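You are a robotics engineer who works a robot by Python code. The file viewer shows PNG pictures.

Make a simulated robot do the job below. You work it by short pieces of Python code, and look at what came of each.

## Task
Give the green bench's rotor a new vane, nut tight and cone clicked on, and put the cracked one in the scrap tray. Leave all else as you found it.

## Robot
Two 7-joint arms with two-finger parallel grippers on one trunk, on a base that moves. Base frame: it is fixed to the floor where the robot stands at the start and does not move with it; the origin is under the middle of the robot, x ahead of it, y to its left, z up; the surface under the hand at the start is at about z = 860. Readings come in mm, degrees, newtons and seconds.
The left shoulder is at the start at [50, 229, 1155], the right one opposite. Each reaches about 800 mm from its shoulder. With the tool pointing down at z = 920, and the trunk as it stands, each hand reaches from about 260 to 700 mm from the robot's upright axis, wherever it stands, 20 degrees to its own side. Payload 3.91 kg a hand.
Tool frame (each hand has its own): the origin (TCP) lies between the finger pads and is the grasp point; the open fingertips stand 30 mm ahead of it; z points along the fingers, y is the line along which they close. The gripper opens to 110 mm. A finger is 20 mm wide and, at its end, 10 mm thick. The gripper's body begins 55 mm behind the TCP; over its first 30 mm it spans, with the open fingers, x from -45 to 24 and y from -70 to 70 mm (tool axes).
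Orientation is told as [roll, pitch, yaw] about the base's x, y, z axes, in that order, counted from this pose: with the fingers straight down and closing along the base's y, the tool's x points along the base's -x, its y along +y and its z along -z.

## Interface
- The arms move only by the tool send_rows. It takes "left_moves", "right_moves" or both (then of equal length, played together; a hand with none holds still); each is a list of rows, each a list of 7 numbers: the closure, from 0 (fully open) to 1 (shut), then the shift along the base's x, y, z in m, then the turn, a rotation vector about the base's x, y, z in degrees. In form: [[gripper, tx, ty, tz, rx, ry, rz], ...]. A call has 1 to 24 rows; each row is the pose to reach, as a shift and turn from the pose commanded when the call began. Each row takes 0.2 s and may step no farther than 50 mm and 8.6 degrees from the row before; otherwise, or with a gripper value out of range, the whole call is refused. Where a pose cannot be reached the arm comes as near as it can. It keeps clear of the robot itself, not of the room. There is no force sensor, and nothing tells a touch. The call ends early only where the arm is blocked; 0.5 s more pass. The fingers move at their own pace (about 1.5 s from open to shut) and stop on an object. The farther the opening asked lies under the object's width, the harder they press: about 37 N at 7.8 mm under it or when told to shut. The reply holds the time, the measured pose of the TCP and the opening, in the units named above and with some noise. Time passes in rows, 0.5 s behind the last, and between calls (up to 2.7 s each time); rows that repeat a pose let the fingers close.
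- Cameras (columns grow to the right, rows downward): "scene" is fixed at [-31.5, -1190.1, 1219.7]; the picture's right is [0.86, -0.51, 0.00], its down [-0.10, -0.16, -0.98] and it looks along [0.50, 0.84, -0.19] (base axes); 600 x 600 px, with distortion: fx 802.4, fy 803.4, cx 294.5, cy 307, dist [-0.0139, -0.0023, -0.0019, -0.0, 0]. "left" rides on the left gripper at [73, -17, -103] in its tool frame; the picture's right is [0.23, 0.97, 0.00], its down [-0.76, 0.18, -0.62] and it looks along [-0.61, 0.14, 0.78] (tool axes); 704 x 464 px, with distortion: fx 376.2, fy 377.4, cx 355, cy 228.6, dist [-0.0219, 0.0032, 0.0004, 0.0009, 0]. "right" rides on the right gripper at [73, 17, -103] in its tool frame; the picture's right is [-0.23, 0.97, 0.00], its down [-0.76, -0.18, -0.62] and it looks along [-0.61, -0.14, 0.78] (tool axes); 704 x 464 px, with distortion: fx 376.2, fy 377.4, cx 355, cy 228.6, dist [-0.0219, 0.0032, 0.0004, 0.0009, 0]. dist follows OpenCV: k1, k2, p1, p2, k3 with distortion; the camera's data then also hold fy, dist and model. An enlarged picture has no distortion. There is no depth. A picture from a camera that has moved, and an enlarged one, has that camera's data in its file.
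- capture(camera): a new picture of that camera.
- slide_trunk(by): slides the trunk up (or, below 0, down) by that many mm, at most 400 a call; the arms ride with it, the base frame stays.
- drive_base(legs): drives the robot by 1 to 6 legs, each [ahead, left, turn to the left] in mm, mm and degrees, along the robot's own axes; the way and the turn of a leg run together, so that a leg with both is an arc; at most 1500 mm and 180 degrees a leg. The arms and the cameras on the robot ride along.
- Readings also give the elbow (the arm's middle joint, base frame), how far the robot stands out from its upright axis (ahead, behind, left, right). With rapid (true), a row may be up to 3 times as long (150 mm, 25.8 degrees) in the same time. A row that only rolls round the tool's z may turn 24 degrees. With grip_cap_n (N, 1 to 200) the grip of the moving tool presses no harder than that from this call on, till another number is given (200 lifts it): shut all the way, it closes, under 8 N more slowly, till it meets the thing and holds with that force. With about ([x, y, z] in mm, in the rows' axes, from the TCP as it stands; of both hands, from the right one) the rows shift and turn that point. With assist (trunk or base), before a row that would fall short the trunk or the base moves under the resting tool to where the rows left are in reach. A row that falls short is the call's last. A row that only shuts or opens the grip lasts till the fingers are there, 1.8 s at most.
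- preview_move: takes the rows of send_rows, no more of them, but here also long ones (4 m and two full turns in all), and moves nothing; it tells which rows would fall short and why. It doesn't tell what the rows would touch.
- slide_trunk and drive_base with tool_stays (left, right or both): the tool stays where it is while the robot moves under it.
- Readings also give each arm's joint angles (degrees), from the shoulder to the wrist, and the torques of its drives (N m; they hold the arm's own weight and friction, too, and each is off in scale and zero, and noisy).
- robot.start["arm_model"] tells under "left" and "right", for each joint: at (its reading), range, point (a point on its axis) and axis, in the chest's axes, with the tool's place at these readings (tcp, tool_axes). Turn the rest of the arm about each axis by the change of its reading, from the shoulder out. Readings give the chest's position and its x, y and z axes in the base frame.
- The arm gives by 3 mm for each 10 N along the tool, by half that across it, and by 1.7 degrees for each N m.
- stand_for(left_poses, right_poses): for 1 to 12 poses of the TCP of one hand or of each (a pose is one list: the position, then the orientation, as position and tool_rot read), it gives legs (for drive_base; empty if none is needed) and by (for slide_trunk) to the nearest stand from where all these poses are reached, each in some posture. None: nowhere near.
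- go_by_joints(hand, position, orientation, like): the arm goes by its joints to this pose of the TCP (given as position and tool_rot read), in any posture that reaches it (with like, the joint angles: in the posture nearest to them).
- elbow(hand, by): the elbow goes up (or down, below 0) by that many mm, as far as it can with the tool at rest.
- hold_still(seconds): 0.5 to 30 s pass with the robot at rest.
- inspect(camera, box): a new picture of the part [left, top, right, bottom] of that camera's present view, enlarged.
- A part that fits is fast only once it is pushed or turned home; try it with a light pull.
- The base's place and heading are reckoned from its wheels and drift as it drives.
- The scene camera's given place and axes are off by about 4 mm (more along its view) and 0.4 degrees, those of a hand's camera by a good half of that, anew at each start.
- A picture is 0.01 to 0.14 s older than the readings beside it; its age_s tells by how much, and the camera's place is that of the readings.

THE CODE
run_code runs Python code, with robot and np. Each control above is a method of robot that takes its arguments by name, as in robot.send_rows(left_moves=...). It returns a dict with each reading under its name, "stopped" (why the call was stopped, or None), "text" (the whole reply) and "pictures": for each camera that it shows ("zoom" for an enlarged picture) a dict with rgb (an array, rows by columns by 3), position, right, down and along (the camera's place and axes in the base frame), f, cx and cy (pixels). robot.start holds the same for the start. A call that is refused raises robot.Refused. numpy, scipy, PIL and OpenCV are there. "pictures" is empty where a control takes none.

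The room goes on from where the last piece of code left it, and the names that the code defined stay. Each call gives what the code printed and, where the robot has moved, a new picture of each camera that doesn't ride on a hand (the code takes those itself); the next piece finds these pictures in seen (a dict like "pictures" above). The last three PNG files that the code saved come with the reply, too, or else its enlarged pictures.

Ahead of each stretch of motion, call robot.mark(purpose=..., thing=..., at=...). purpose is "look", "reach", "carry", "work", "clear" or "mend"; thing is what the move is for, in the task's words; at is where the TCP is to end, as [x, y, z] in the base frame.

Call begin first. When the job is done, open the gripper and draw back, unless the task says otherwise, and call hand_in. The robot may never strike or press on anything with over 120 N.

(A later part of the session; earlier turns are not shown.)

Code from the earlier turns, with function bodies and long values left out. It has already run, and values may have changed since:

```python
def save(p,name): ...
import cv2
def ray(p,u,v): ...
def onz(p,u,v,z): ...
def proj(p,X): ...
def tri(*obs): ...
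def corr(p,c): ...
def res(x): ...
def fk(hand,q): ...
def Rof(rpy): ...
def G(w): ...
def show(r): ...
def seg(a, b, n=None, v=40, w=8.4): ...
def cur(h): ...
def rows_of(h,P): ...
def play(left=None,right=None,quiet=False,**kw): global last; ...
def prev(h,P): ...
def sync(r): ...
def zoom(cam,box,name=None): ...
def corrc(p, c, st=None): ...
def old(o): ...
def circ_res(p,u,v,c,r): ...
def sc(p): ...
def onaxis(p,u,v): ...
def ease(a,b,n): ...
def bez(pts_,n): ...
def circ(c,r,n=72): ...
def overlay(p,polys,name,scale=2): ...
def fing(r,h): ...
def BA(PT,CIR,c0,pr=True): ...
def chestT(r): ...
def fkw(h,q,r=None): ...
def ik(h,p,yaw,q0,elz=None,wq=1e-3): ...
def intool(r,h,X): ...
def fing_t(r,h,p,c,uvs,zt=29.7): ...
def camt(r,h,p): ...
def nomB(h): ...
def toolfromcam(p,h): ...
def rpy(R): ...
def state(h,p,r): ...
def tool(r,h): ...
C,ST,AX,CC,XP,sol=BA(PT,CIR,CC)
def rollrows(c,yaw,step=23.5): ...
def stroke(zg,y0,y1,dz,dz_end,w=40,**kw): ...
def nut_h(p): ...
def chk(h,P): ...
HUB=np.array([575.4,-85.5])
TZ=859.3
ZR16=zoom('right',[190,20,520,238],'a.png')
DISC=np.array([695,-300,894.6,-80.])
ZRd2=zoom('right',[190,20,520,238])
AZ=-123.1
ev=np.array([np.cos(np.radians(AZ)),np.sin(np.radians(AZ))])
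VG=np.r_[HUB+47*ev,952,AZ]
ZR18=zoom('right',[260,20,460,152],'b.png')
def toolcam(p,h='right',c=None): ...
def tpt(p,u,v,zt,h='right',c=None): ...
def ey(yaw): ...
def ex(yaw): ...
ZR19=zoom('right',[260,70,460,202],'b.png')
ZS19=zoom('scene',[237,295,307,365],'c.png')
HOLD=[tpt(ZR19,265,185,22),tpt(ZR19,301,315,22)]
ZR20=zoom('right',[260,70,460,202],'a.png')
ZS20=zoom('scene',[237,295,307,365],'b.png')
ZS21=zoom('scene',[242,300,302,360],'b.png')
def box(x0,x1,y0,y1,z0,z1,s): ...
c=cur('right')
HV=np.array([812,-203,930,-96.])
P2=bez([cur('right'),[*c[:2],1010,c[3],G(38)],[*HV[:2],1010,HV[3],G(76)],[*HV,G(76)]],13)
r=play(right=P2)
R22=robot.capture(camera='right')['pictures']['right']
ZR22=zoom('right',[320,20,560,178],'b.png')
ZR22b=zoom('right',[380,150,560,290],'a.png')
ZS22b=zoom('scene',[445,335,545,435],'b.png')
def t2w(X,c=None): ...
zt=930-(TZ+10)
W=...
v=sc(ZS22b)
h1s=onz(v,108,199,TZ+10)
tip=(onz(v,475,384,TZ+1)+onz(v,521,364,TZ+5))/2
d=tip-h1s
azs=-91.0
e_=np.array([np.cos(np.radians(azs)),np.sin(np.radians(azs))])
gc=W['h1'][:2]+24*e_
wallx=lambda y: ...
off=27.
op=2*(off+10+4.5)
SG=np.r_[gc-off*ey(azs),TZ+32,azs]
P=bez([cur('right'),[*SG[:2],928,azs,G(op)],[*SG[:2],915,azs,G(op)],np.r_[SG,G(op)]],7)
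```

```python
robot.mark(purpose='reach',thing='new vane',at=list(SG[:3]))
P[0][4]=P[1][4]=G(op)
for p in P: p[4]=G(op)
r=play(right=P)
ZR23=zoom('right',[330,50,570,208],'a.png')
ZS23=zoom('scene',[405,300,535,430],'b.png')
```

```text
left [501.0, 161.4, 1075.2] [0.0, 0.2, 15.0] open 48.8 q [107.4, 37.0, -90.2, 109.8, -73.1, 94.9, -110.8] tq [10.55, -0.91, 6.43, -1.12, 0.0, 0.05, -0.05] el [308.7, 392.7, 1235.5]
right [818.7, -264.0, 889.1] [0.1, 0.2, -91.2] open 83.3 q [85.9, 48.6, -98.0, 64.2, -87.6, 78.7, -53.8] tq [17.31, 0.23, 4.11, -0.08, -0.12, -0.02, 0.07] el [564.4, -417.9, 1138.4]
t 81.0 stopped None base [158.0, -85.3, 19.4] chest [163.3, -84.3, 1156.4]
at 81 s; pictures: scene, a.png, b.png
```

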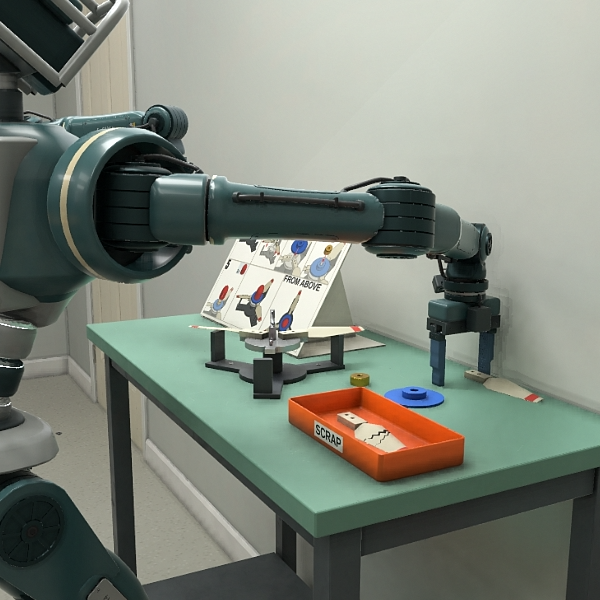

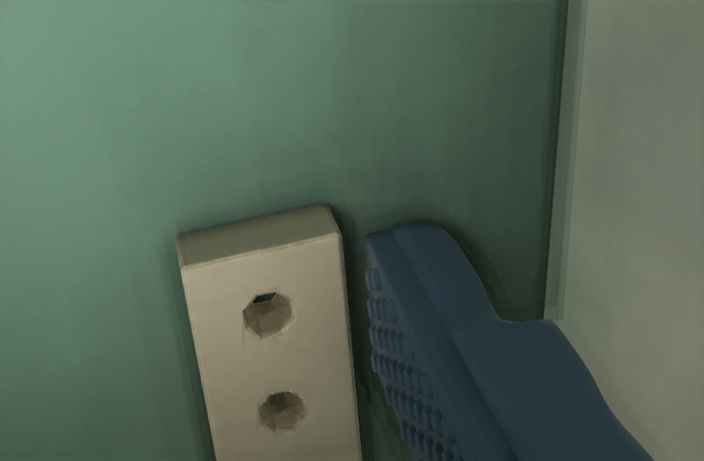

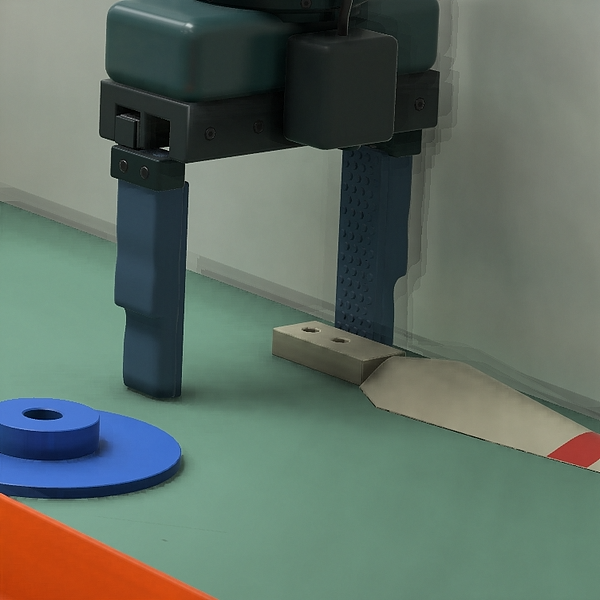

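```python
zt=891.3-(TZ+10)
for n,(u_,v_) in dict(h1=(268,314),h2=(282,411),c1=(181,266),c2=(340,232),e1=(212,458),e2=(360,458)).items(): X=tpt(ZR23,u_,v_,zt);print(n,X.round(1),t2w(X).round(1))
print('finger',tpt(ZR23,366,235,29.8).round(1),'edge',t2w(tpt(ZR23,546,300,32)).round(1))
R23=robot.capture(camera='right')['pictures']['right'];save(R23,'a.png')
ZS23b=zoom('scene',[455,340,555,440],'b.png')
```

```text
h1 [ 5.5 28.4 22. ] [ 847.1 -259.5  869.3]
h2 [-9.8 28.5 22. ] [ 847.  -274.8  869.3]
c1 [14.6 18.5 22. ] [ 837.4 -250.3  869.3]
c2 [14.7 38.3 22. ] [ 857.1 -250.5  869.3]
e1 [-15.5  18.   22. ] [ 836.3 -280.3  869.3]
e2 [-20.2  38.5  22. ] [ 856.7 -285.4  869.3]
finger [ 9.7 42.7 29.8] edge [ 885.3 -272.2  859.3]
at 81 s; pictures: a.png, b.png
```

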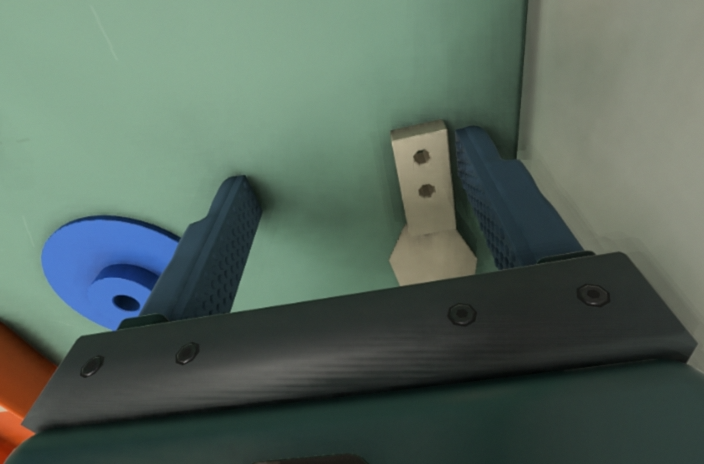

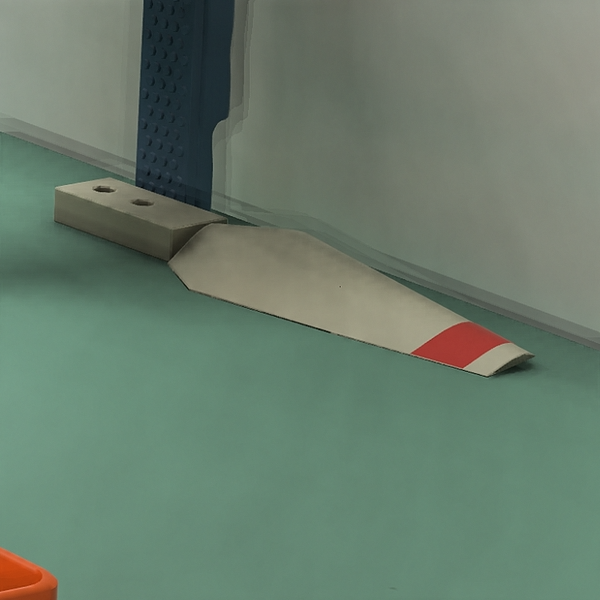

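```python
SG2=np.r_[SG[0]-0.3,SG[1]-19,SG[2],azs]
robot.mark(purpose='mend',thing='new vane (it slid along the bench)',at=list(SG2[:3]))
r=play(right=seg(cur('right'),np.r_[SG2,G(op)],2))
ZR24=zoom('right',[330,50,570,208],'a.png')
ZS24=zoom('scene',[455,340,555,440],'b.png')
```

```text
left [501.0, 161.3, 1075.2] [0.0, 0.2, 15.0] open 48.8 q [107.4, 37.0, -90.2, 109.8, -73.1, 94.9, -110.8] tq [10.79, -0.46, 6.5, -0.97, 0.0, 0.05, -0.02] el [308.7, 392.7, 1235.5]
right [818.5, -283.0, 891.7] [0.1, 0.3, -91.2] open 83.3 q [85.8, 50.9, -97.8, 64.5, -87.5, 78.7, -55.8] tq [16.58, 1.2, 4.07, 0.5, -0.17, -0.24, 0.15] el [562.1, -425.9, 1138.3]
t 81.7 stopped None base [158.0, -85.3, 19.4] chest [163.3, -84.3, 1156.4]
at 82 s; pictures: scene, a.png, b.png
```

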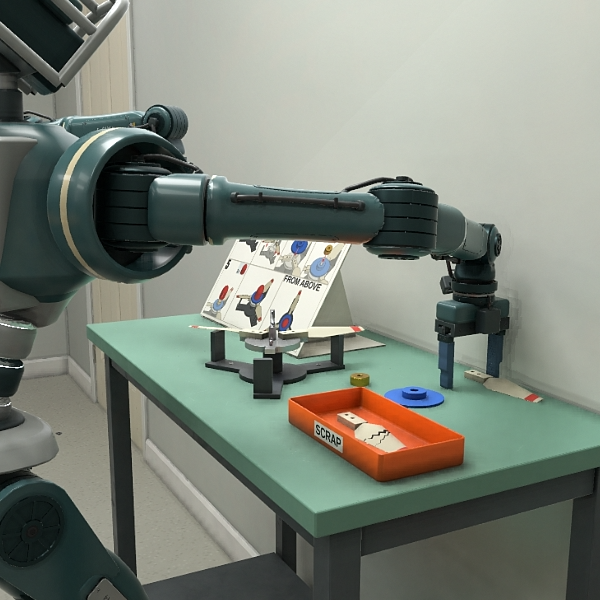

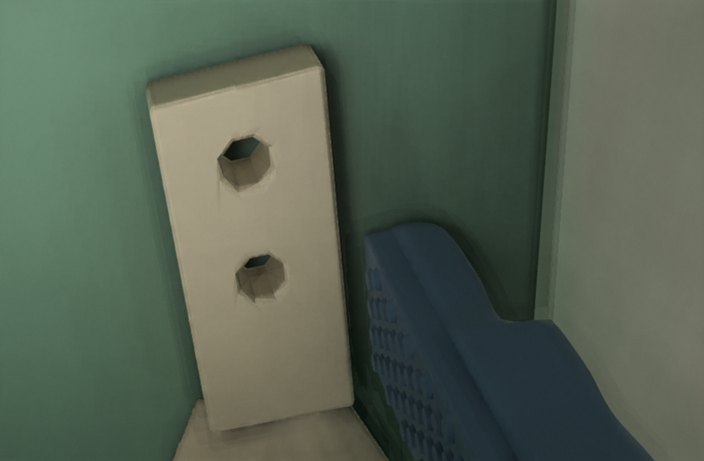

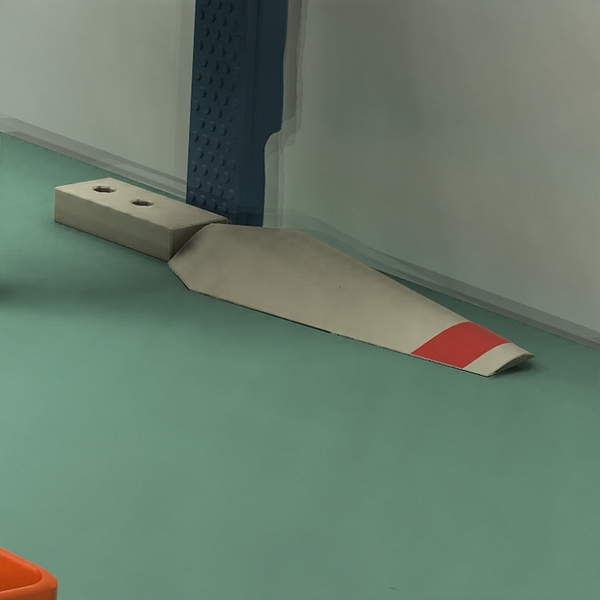

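```python
robot.mark(purpose='reach',thing='new vane',at=list(SG2[:3]))
r=play(right=[np.r_[SG2,1.0]])
ZR25=zoom('right',[260,70,460,202],'a.png');R25=robot.capture(camera='right')['pictures']['right'];save(R25,'c.png')
ZS25=zoom('scene',[435,335,545,445],'b.png')
```

```text
left [501.0, 161.4, 1075.2] [0.0, 0.2, 15.0] open 48.8 q [107.4, 37.0, -90.2, 109.8, -73.1, 94.9, -110.8] tq [10.47, -0.72, 6.55, -1.24, 0.04, 0.02, -0.02] el [308.7, 392.7, 1235.5]
right [818.4, -283.1, 891.5] [0.1, 0.3, -91.2] open 19.0 q [85.8, 50.9, -97.8, 64.5, -87.6, 78.7, -55.8] tq [16.49, 0.73, 4.28, 0.24, -0.12, -0.1, 0.08] el [562.1, -425.9, 1138.3]
t 83.1 stopped None base [158.0, -85.3, 19.4] chest [163.3, -84.3, 1156.4]
at 83 s; pictures: scene, a.png, c.png, b.png
```

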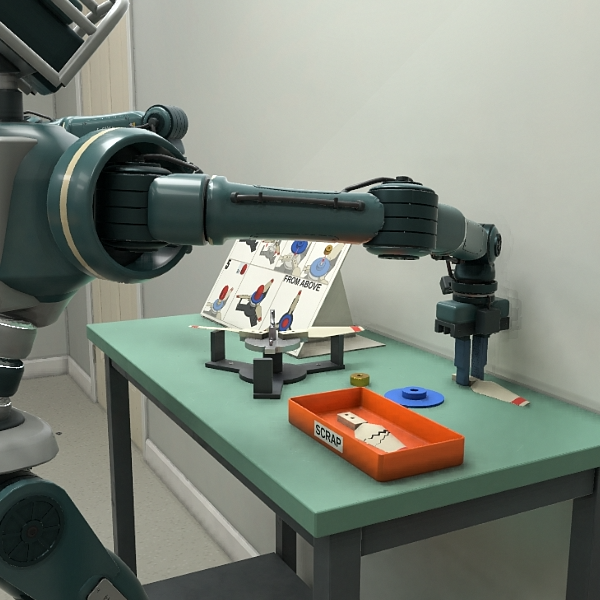

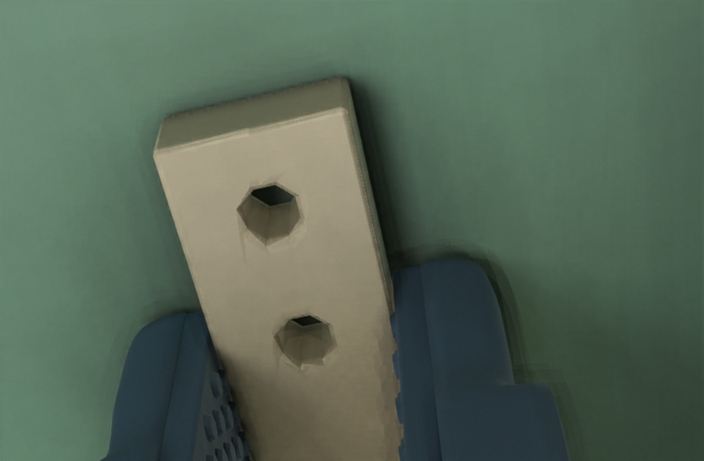

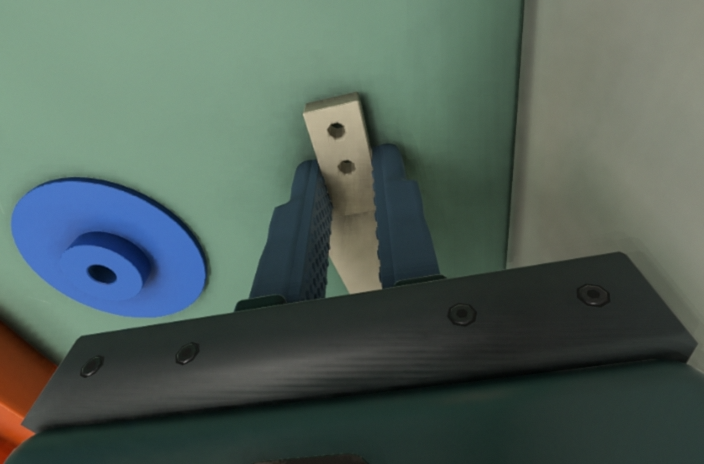

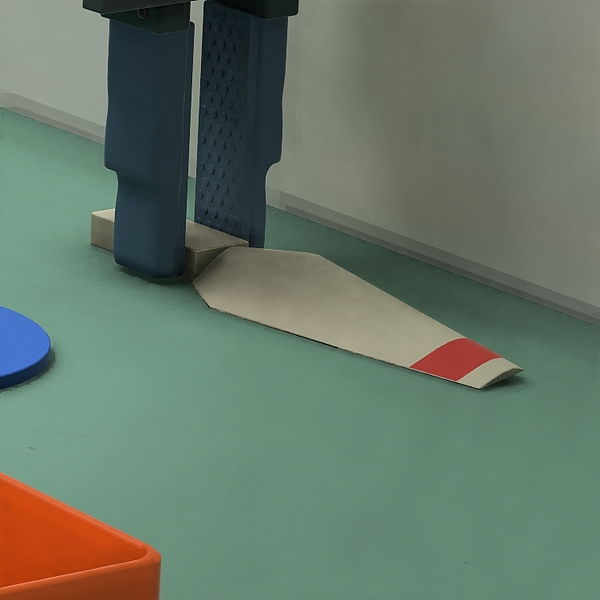

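```python
ref=np.array([tpt(ZR20,u_,v_,22) for u_,v_ in((265,186),(301,315),(148,126),(340,80))])
new=np.array([tpt(ZR25,u_,v_,22) for u_,v_ in((269,212),(305,341),(153,154),(345,108))])
print(ref.round(2),new.round(2),(new-ref).round(2))
dx=(new-ref)[:,0].mean()
VN=VG.copy();VN[:2]+=-dx*ex(AZ);print(dx,VG,VN)
c=cur('right')
P=[c+[-1,0,6,0,0]]
P+=bez([P[-1],[c[0]-15,c[1],985,c[3],1],[*(VN[:2]+60*ev+[40,0]),1010,AZ,1],[*VN[:2],982,AZ,1]],14)
chk('right',P);prev('right',P);print(np.array(P).round())
robot.mark(purpose='carry',thing='new vane',at=list(VN[:3]))
r=play(right=P)
ZR26=zoom('right',[260,70,460,202],'a.png');R26=robot.capture(camera='right')['pictures']['right']
ZS26=zoom('scene',[237,295,307,365],'b.png')
```

```text
[[25.61  0.08 22.  ]
 [10.66  0.15 22.  ]
 [34.12 -9.55 22.  ]
 [34.29  9.83 22.  ]] [[22.83 -0.23 22.  ]
 [ 7.47 -0.19 22.  ]
 [31.31 -9.94 22.  ]
 [31.55  9.71 22.  ]] [[-2.78 -0.31  0.  ]
 [-3.19 -0.33  0.  ]
 [-2.81 -0.39  0.  ]
 [-2.75 -0.12 -0.  ]]
-2.881431999408967 [ 549.48189222 -124.70894909  952.         -123.1       ] [ 551.05544788 -122.29511958  952.         -123.1       ]
15 rows, max step 40.1 4.3
every row is in reach
[[ 817. -284.  897.  -91.    1.]
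 [ 814. -283.  908.  -91.    1.]
 [ 807. -281.  921.  -92.    1.]
 [ 794. -276.  935.  -93.    1.]
 [ 775. -267.  949.  -96.    1.]
 [ 748. -255.  963.  -99.    1.]
 [ 716. -240.  974. -103.    1.]
 [ 682. -222.  983. -107.    1.]
 [ 647. -203.  989. -111.    1.]
 [ 616. -184.  992. -115.    1.]
 [ 590. -166.  993. -119.    1.]
 [ 571. -151.  991. -121.    1.]
 [ 559. -138.  989. -122.    1.]
 [ 553. -129.  985. -123.    1.]
 [ 551. -122.  982. -123.    1.]]
left [501.0, 161.3, 1075.3] [0.0, 0.2, 15.0] open 48.8 q [107.6, 36.9, -90.1, 109.6, -72.9, 95.1, -110.9] tq [10.89, -0.83, 6.41, -1.06, 0.02, 0.04, -0.03] el [310.7, 388.8, 1232.9]
right [551.1, -122.9, 981.9] [-0.3, 0.0, -123.3] open 19.0 q [99.1, 49.8, -96.4, 126.8, -84.9, 86.8, 39.2] tq [13.06, -1.09, 4.28, 0.09, -0.12, 0.01, 0.13] el [564.8, -422.6, 1182.8]
t 86.7 stopped None base [158.0, -85.3, 19.4] chest [162.1, -84.0, 1153.7]
at 87 s; pictures: scene, a.png, b.png
```

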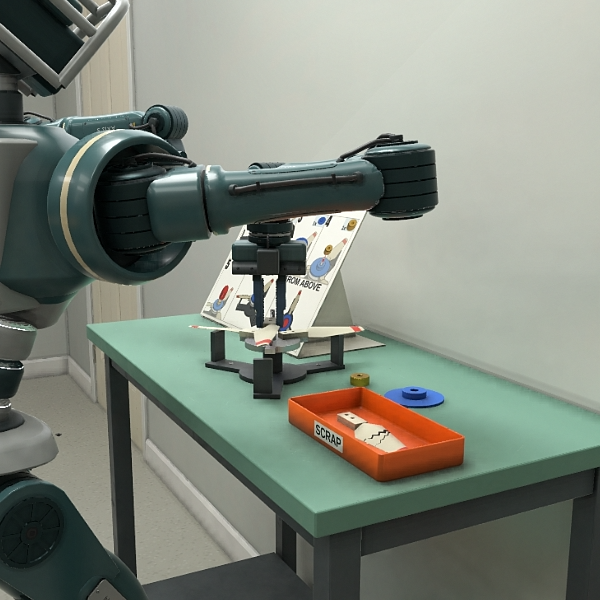

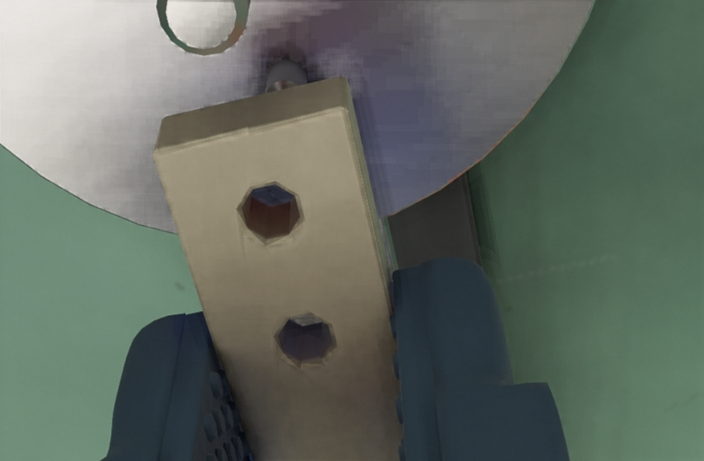

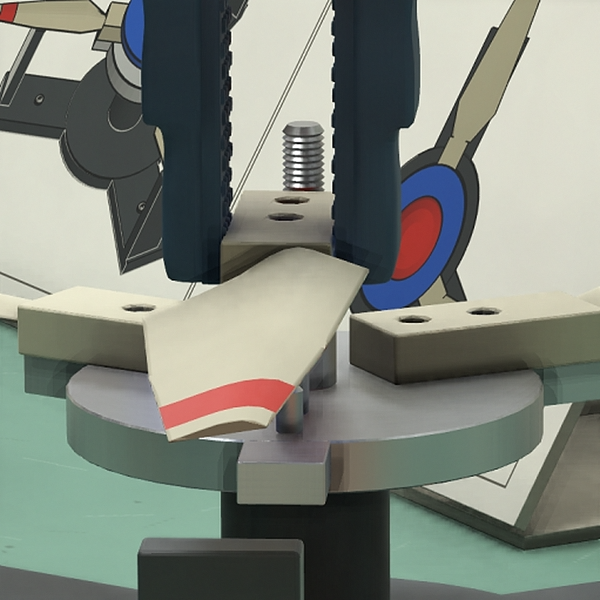

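```python
ZR26b=zoom('right',[250,20,430,140],'a.png')
def bright_center(p,u,v,rad=70,th=None):
    im=p['rgb'].astype(float).mean(2);m=np.zeros(im.shape,np.uint8);cv2.circle(m,(int(u),int(v)),rad,1,-1)
    return im,m
print('ref seated: stud',tpt(ZR19,150,111,-18).round(2),'holes',np.round(HOLD,2))
print('ref hover: stud',tpt(ZR18,197,146,20).round(2))
```

```text
ref seated: stud [ 48.25  -0.04 -18.  ] holes [[25.71  0.11 22.  ]
 [10.66  0.15 22.  ]]
ref hover: stud [47.36 -0.47 20.  ]
at 87 s; pictures: a.png
```

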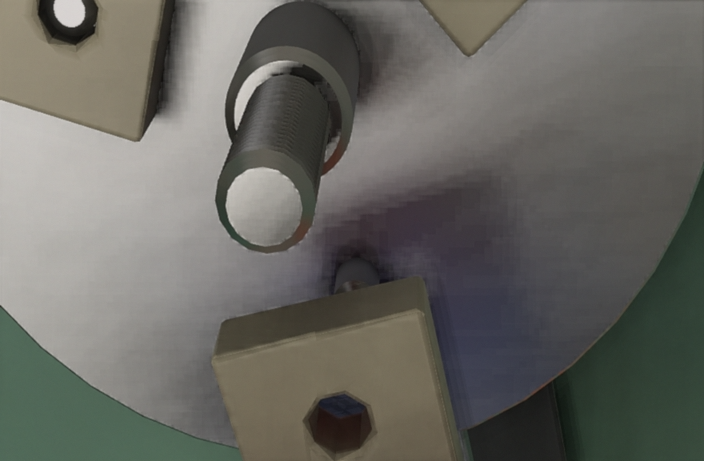

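```python
st=tpt(ZR26b,264,207,12);print('stud',st.round(2))
print('pin1 base',tpt(ZR26b,356,279,982-920).round(2))
for zt in(21,22): print('holes',zt,tpt(ZR26,270,211,zt).round(2),tpt(ZR26,305,340,zt).round(2))
# scene view
v=sc(ZS26)
def lat(p,u,v_,X):  # lateral offset (along tool y) of the pixel's ray from point X, at X's distance
    o,d=ray(p,u,v_);t=(np.array(X)-o)@d;return (o+d*t-X)
pin1=np.r_[AX+22.7*ev,930];pin2=np.r_[AX+37.7*ev,930]
vb=sc(ZS21)
a=lat(vb,296,379,pin1);b=lat(vb,288,402,pin2);print('pins',a.round(2),b.round(2))
h1=lat(v,292,200,pin1+[0,0,31]);h2=lat(v,286,217,pin2+[0,0,31]);print('holes',h1.round(2),h2.round(2))
print('lateral (tool y)',(h1-a)[:2]@ey(AZ),(h2-b)[:2]@ey(AZ))
v20=sc(ZS20);h1=lat(v20,302,210,pin1+[0,0,30]);print('old one',(h1-a)[:2]@ey(AZ),h1)
```

```text
stud [45.79  0.21 12.  ]
pin1 base [22.81  0.18 62.  ]
holes 21 [23.33  0.05 21.  ] [ 8.13 -0.   21.  ]
holes 22 [22.91 -0.1  22.  ] [ 7.59 -0.16 22.  ]
pins [ 0.05 -0.41 -1.42] [-0.04 -0.4  -1.56]
holes [-0.48  0.04 -0.91] [-0.41  0.   -0.91]
lateral (tool y) -0.6945524721276605 -0.5271427131740479
old one 1.137411339633332 [ 1.03538779 -0.98759256 -1.75164982]
at 87 s; pictures: none, as the robot has not moved
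```

```python
VN[:2]+=0.35*ey(AZ)
r=play(right=[np.r_[VN[:2],z,AZ,1] for z in(974,966,962.5)])
ZR27=zoom('right',[260,50,460,182],'a.png')
ZS27=zoom('scene',[242,300,302,360],'b.png')
```

```text
left [501.1, 161.3, 1075.2] [0.0, 0.3, 15.0] open 48.8 q [107.6, 36.9, -90.1, 109.6, -72.9, 95.1, -110.9] tq [10.29, -0.57, 6.06, -1.09, -0.03, 0.08, -0.03] el [310.7, 388.8, 1232.9]
right [551.8, -122.6, 960.5] [-0.2, -0.1, -123.2] open 19.0 q [96.6, 49.9, -97.9, 126.7, -88.2, 85.1, 39.2] tq [12.81, -0.07, 4.27, 0.28, -0.17, -0.15, 0.14] el [565.5, -422.7, 1175.8]
t 87.5 stopped None base [158.0, -85.3, 19.4] chest [162.2, -84.0, 1153.7]
at 88 s; pictures: scene, a.png, b.png
```

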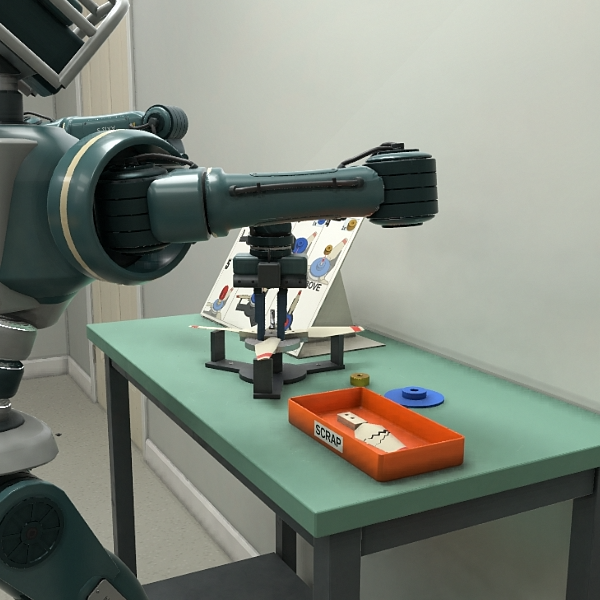

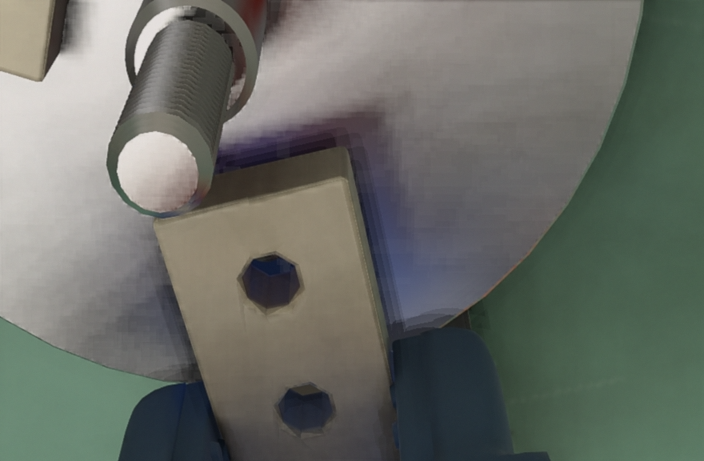

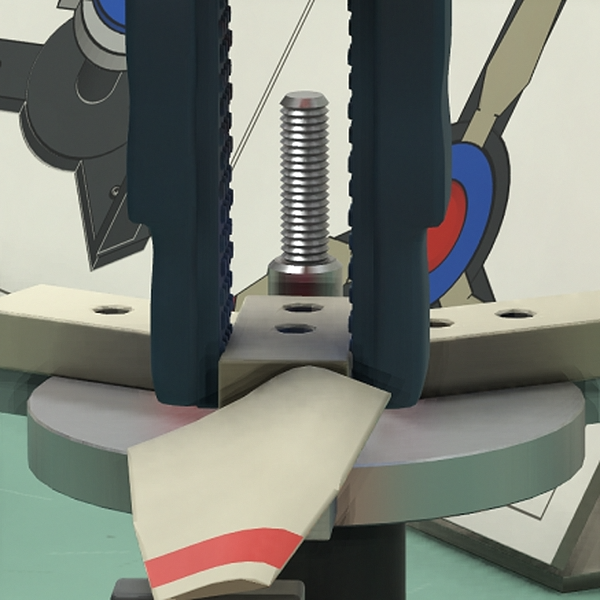

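```python
st=tpt(ZR27,158,172,962-970);print('stud',st.round(2),'-> pin1',(st[0]-22.65).round(2))
print('holes',tpt(ZR27,270,281,21.3).round(2),tpt(ZR27,305,410,21.3).round(2))
v=sc(ZS27)
h1=lat(v,301,308,pin1+[0,0,11]);h2=lat(v,294,329,pin2+[0,0,11]);print(h1.round(2),h2.round(2))
print('lateral (tool y)',(h1-a)[:2]@ey(AZ),(h2-b)[:2]@ey(AZ))
v19=sc(ZS19);print('seated ref',(lat(v19,294,361,pin1)).round(2),(lat(v19,289,380,pin2)).round(2))
```

```text
stud [45.58 -1.49 -8.  ] -> pin1 22.93
holes [23.18 -0.01 21.3 ] [ 7.91 -0.07 21.3 ]
[ 0.85 -0.71 -0.97] [ 0.9  -0.74 -0.93]
lateral (tool y) 0.8279787498793975 0.9732989494536058
seated ref [-0.21  0.06 -0.22] [ 0.01 -0.07 -0.26]
at 88 s; pictures: none, as the robot has not moved
```

```python
VN[:2]+=-1.2*ey(AZ)-0.2*ex(AZ)
r=play(right=[np.r_[VN[:2],961.8,AZ,1]])
ZR28=zoom('right',[260,50,460,182],'a.png')
ZS28=zoom('scene',[242,300,302,360],'b.png')
```

```text
left [501.0, 161.4, 1075.2] [-0.1, 0.3, 15.0] open 48.8 q [107.6, 36.9, -90.1, 109.6, -72.9, 95.1, -110.9] tq [10.57, -0.98, 6.33, -1.04, 0.04, 0.03, -0.04] el [310.7, 388.8, 1232.9]
right [549.6, -123.2, 961.4] [-0.2, 0.0, -123.3] open 19.0 q [96.6, 49.8, -97.9, 126.8, -88.2, 85.0, 39.4] tq [12.18, -1.07, 4.04, 0.53, -0.23, -0.09, 0.13] el [565.5, -422.7, 1175.8]
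t 88.0 stopped None base [158.0, -85.3, 19.4] chest [162.1, -84.0, 1153.7]
at 88 s; pictures: scene, a.png, b.png
```

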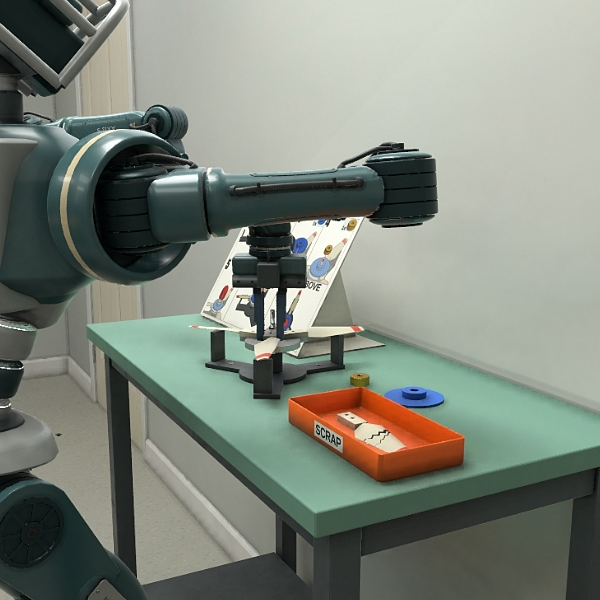

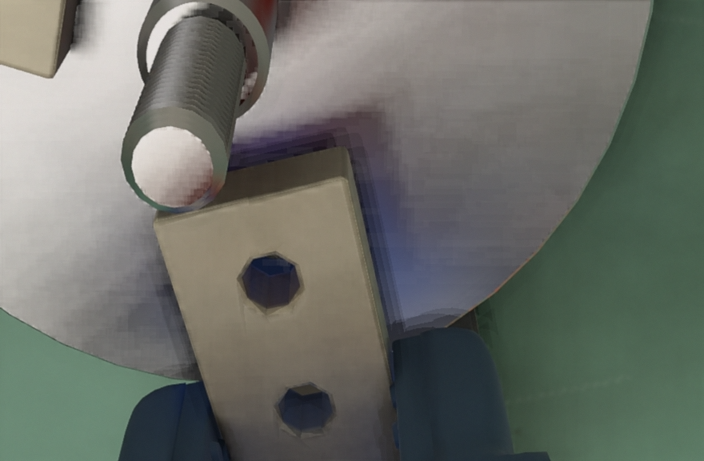

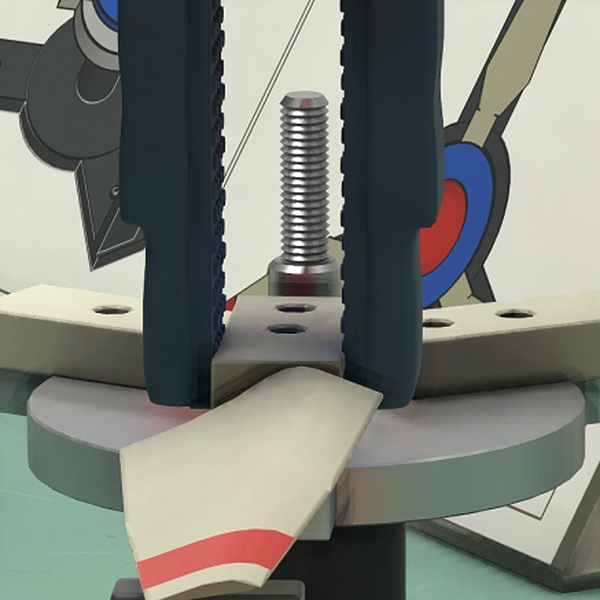

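```python
print('stud',tpt(ZR28,172,167,-8.2).round(2))
robot.mark(purpose='work',thing='new vane (onto its pins)',at=[*VN[:2],951])
r=play(right=[np.r_[VN[:2],z,AZ,1] for z in(960,958,955.5,953,950.3)])
ZR29=zoom('right',[260,70,460,202],'a.png')
ZS29=zoom('scene',[237,295,307,365],'b.png')
```

```text
stud [45.76 -0.32 -8.2 ]
left [500.5, 161.1, 1075.4] [0.0, 0.2, 15.0] open 48.8 q [107.6, 36.9, -90.1, 109.6, -72.9, 95.2, -110.9] tq [11.2, -0.83, 6.34, -1.13, 0.04, 0.01, -0.05] el [310.7, 388.8, 1232.9]
right [551.6, -121.8, 951.0] [0.0, 0.0, -123.3] open 19.0 q [95.4, 49.5, -98.7, 126.6, -89.9, 84.2, 39.6] tq [11.65, -1.95, 4.01, -0.02, -0.49, -0.91, 0.04] el [563.1, -419.4, 1170.9]
t 89.5 stopped None base [158.0, -85.3, 19.4] chest [161.6, -84.3, 1153.6]
at 89 s; pictures: scene, a.png, b.png
```

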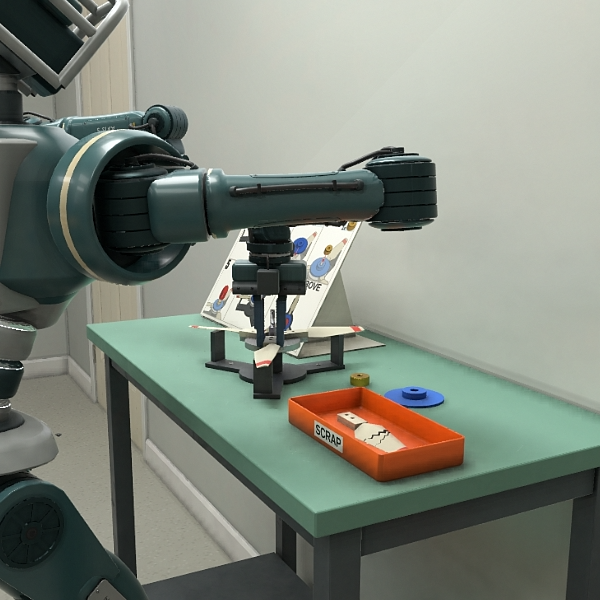

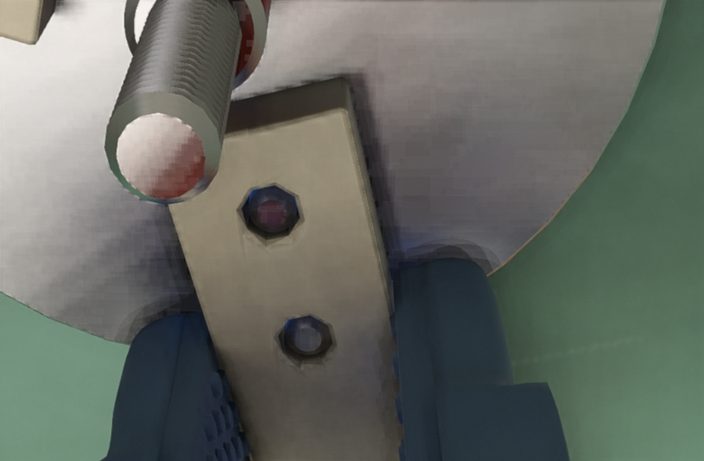

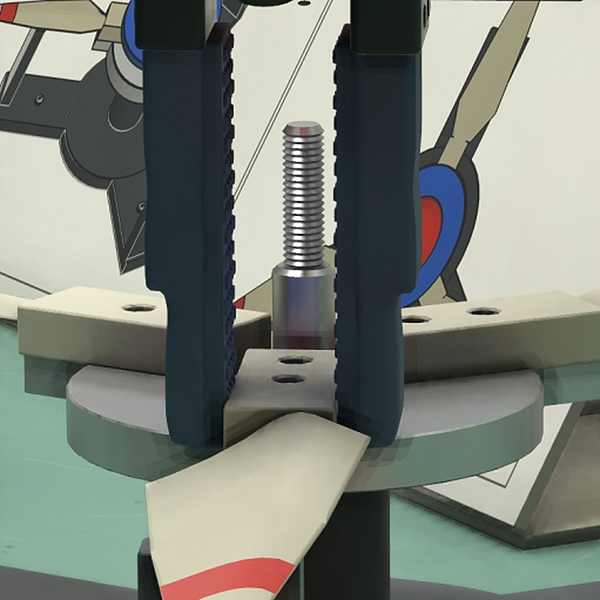

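```python
robot.mark(purpose='clear',thing='new vane',at=[*VN[:2],972])
r=play(right=[np.r_[VN[:2],950.3,AZ,G(34)],np.r_[VN[:2],958,AZ,G(36)],np.r_[VN[:2],974,AZ,G(38)]],quiet=True)
ZR30=zoom('right',[240,20,480,178],'a.png')
ZS30=zoom('scene',[237,295,307,365],'b.png')
```

```text
at 91 s; pictures: scene, a.png, b.png
```

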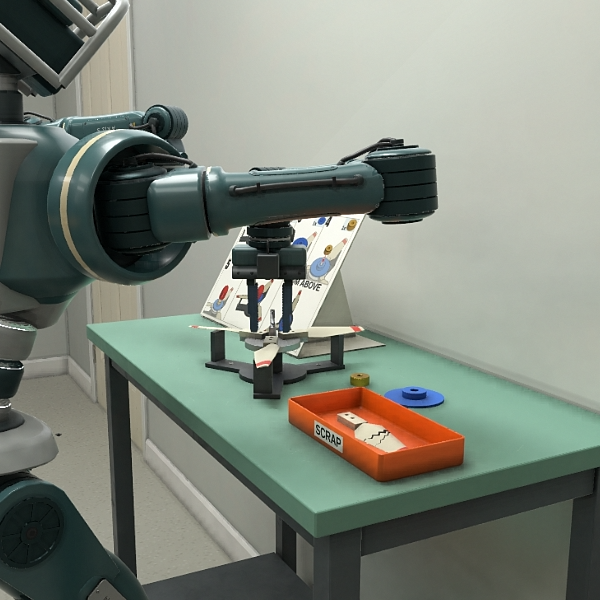

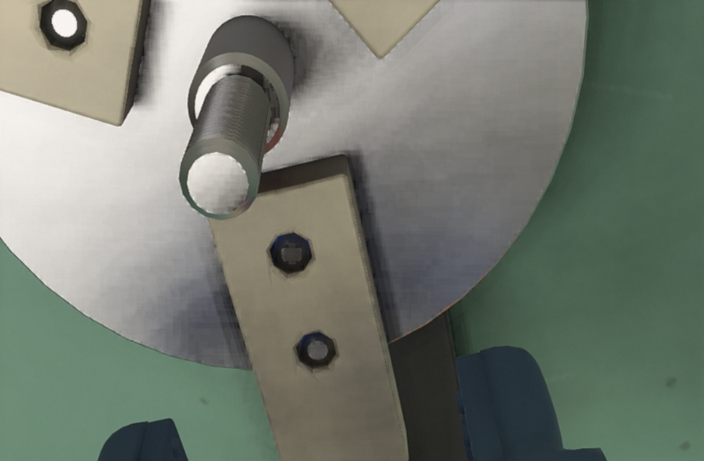

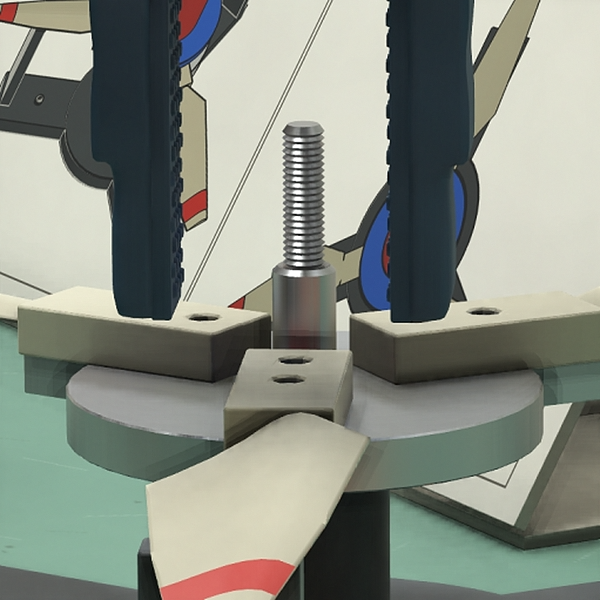

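```python
robot.mark(purpose='reach',thing='blue disc',at=[*DISC[:2],896])
c=cur('right')
P=bez([c,[*(c[:2]+10*ev),1020,AZ+5,G(45)],[*DISC[:2],1000,-85,G(52)],[*DISC[:2],912,-80,G(52)]],11)
chk('right',P);print(np.array(P).round())
r=play(right=P)
ZR31=zoom('right',[190,20,520,238],'a.png');save(ZRd2,'b.png')
```

```text
11 rows, max step 40.3 6.6
[[ 551. -125.  981. -122.    1.]
 [ 555. -133.  989. -120.    1.]
 [ 566. -148.  995. -116.    1.]
 [ 584. -171.  998. -111.    1.]
 [ 608. -199.  996. -105.    1.]
 [ 633. -229.  989.  -98.    1.]
 [ 657. -257.  977.  -92.    1.]
 [ 676. -278.  961.  -87.    1.]
 [ 688. -292.  943.  -83.    1.]
 [ 694. -298.  926.  -81.    1.]
 [ 695. -300.  912.  -80.    1.]]
left [501.0, 161.4, 1075.2] [0.0, 0.2, 15.0] open 48.8 q [107.4, 37.0, -90.2, 109.8, -73.2, 94.9, -110.8] tq [10.24, -0.98, 6.21, -1.04, 0.03, -0.05, -0.06] el [310.5, 393.6, 1236.8]
right [695.4, -299.0, 913.1] [0.0, 0.0, -79.7] open 51.1 q [88.3, 71.8, -97.6, 102.6, -92.6, 81.1, -49.7] tq [11.75, -0.32, 5.04, 0.53, 0.01, 0.06, 0.03] el [492.2, -517.0, 1150.8]
t 93.6 stopped None base [158.0, -85.3, 19.4] chest [161.8, -83.2, 1156.3]
at 94 s; pictures: scene, a.png, b.png
```

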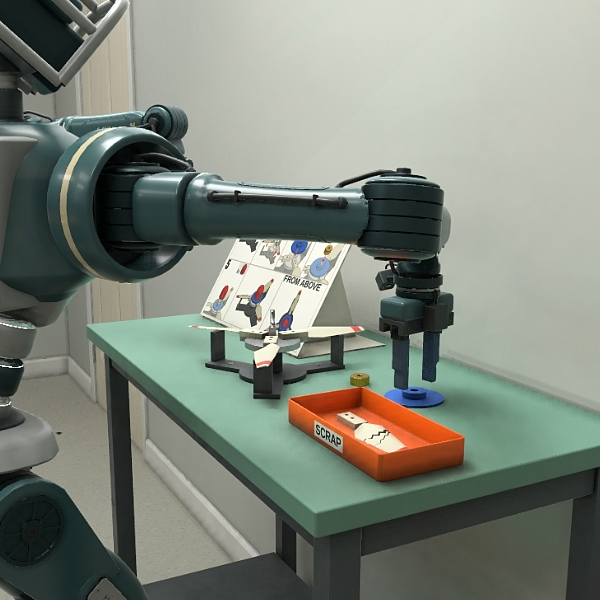

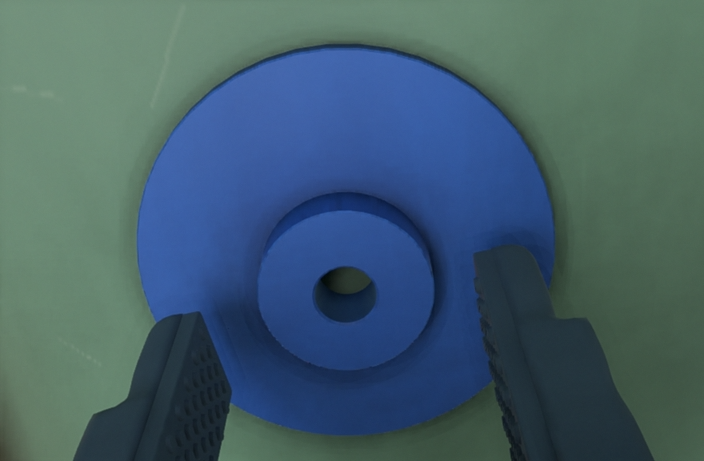

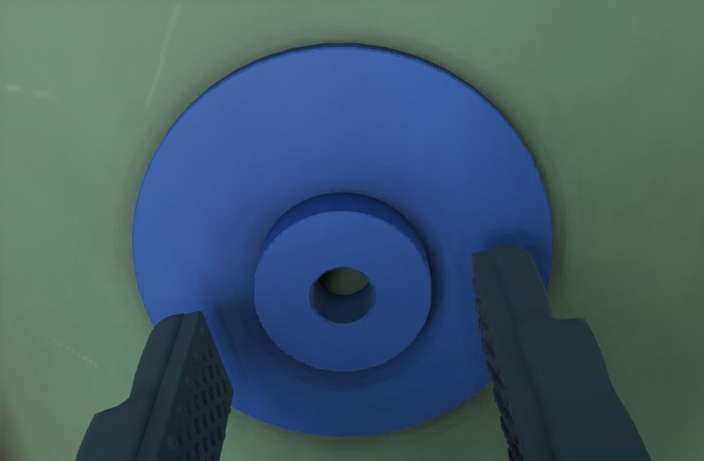

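```python
r=play(right=[np.r_[DISC[:2],901,-80,G(48)],np.r_[DISC[:2],895.8,-80,G(46)],np.r_[DISC[:2],895.8,-80,1]],quiet=True);print(r['right_opening'],r['right_position'])
ZR32=zoom('right',[190,20,520,238],'c.png')
if 33<r['right_opening']<37:
    robot.mark(purpose='carry',thing='blue disc',at=[*HUB,966])
    P=[np.r_[DISC[:2],903,-80,1]]
    P+=bez([P[-1],[*DISC[:2],1055,-75,1],[*HUB,1055,-45,1],[*HUB,1009.5,-40,1]],12)
    chk('right',P)
    r=play(right=P)
    ZR33=zoom('right',[290,110,410,190],'a.png')
    ZS33=zoom('scene',[237,275,307,345],'b.png')
```

```text
34.6 [695.6, -299.3, 895.9]
13 rows, max step 40.4 5.5
left [501.1, 161.4, 1075.3] [-0.1, 0.2, 15.0] open 48.8 q [107.6, 36.9, -90.1, 109.7, -73.0, 95.1, -110.8] tq [10.81, -0.81, 6.44, -0.89, 0.0, 0.0, -0.05] el [306.1, 392.4, 1231.0]
right [573.9, -84.2, 1010.0] [-0.1, -0.1, -40.0] open 34.6 q [100.3, 42.0, -93.2, 116.9, -81.5, 90.0, -45.8] tq [14.18, -0.94, 4.74, -0.43, -0.17, -0.04, 0.05] el [576.7, -381.5, 1196.3]
t 97.7 stopped None base [158.0, -85.3, 19.4] chest [162.9, -83.0, 1154.5]
at 98 s; pictures: scene, c.png, a.png, b.png
```

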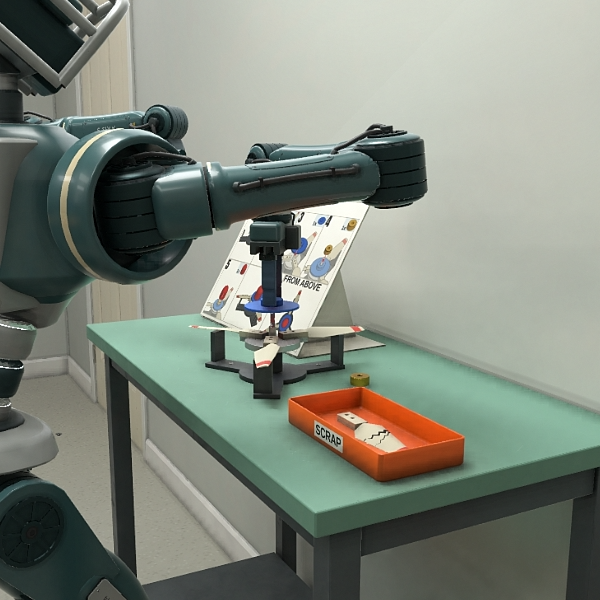

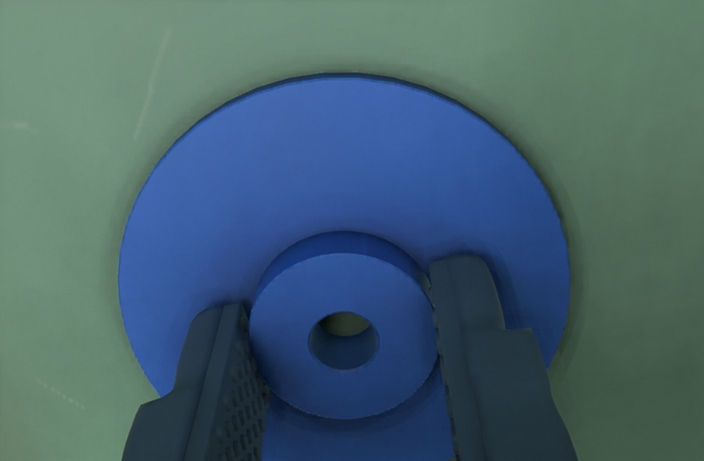

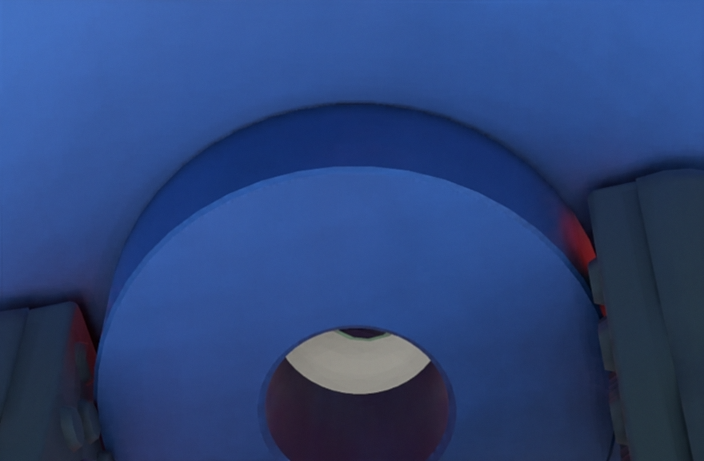

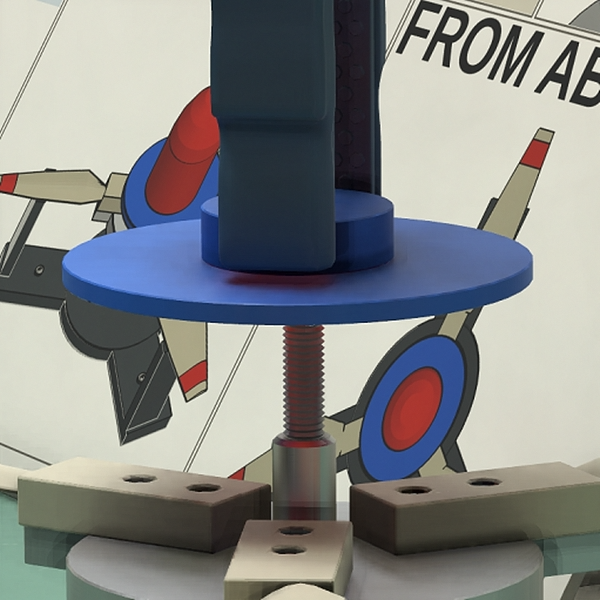

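```python
r=play(right=[np.r_[HUB,z,-40,1] for z in(1003,993,983)])
ZR34=zoom('right',[290,130,410,210],'a.png')
ZS34=zoom('scene',[237,285,307,355],'b.png')
```

```text
left [501.0, 161.4, 1075.2] [-0.1, 0.3, 15.0] open 48.8 q [107.5, 36.9, -90.1, 109.7, -73.0, 95.1, -110.8] tq [10.7, -0.85, 6.27, -1.22, 0.05, 0.05, -0.1] el [306.1, 392.4, 1231.0]
right [575.5, -86.9, 982.1] [-0.1, -0.3, -40.1] open 34.6 q [97.5, 42.4, -95.0, 117.8, -85.2, 87.7, -45.4] tq [14.36, 0.29, 4.54, 0.27, -0.21, -0.15, 0.09] el [576.6, -386.1, 1186.6]
t 98.7 stopped None base [158.0, -85.3, 19.4] chest [162.8, -83.0, 1154.5]
at 99 s; pictures: scene, a.png, b.png
```

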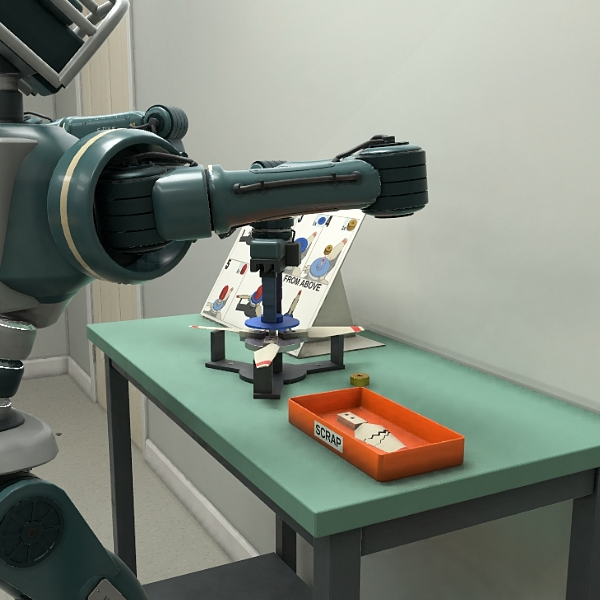

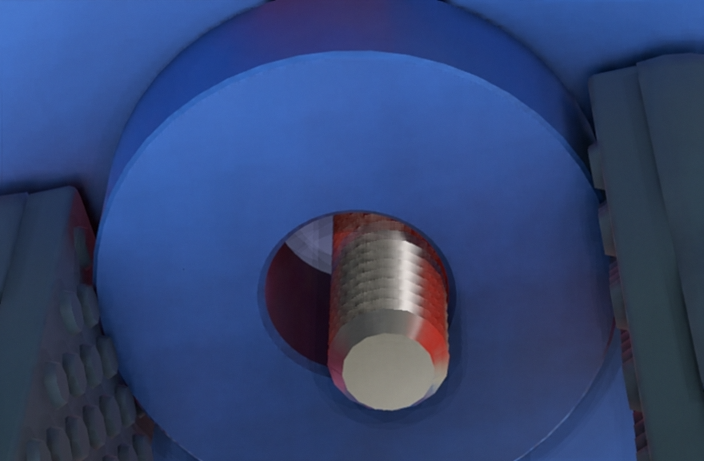

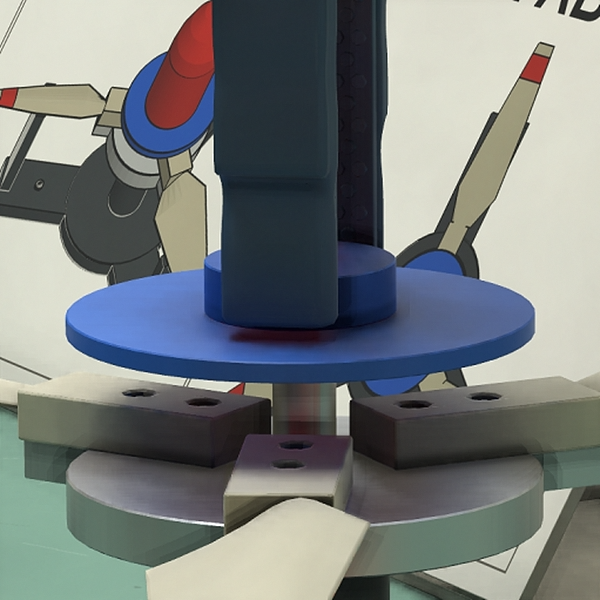

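```python
zb=22.5
hole=tpt(ZR34,357,294,zb);st=tpt(ZR34,388,371,982.5-970);print(hole.round(2),st.round(2),(st-hole).round(2))
print('ref',tpt(ZR16,342,337,22).round(2),tpt(ZR16,344,420,-4.2).round(2))
d=(st-hole);DH=HUB+d[0]*ex(-40)+d[1]*ey(-40);print(DH)
```

```text
[ 1.    0.01 22.5 ] [ 0.84  2.14 12.5 ] [ -0.16   2.13 -10.  ]
ref [ 2.33 -0.   22.  ] [ 2.61  0.73 -4.2 ]
[576.88704438 -83.97232285]
at 99 s; pictures: none, as the robot has not moved
```

```python
DH=HUB+(d[0]*ex(-40)+d[1]*ey(-40))*0.9+[0.15,-0.1]
robot.mark(purpose='work',thing='blue disc (onto the shaft)',at=[*DH,966])
r=play(right=[np.r_[DH,z,-40,1] for z in(982,980,977,973,969,965.3)])
ZR35=zoom('right',[190,20,520,238],'a.png')
ZS35=zoom('scene',[242,290,302,350],'b.png')
```

```text
left [501.0, 161.3, 1075.2] [0.0, 0.2, 15.0] open 48.8 q [107.5, 36.9, -90.1, 109.7, -73.0, 95.1, -110.8] tq [10.39, -0.82, 6.72, -1.12, 0.0, 0.04, -0.03] el [306.1, 392.4, 1231.0]
right [576.0, -85.1, 966.2] [-0.1, -0.3, -40.1] open 34.6 q [95.6, 42.1, -96.1, 117.3, -87.5, 86.2, -45.5] tq [13.81, -0.71, 4.58, 0.1, -0.11, -0.15, 0.01] el [580.7, -381.8, 1176.8]
t 100.2 stopped None base [158.0, -85.3, 19.4] chest [162.8, -83.1, 1154.5]
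at 100 s; pictures: scene, a.png, b.png
```

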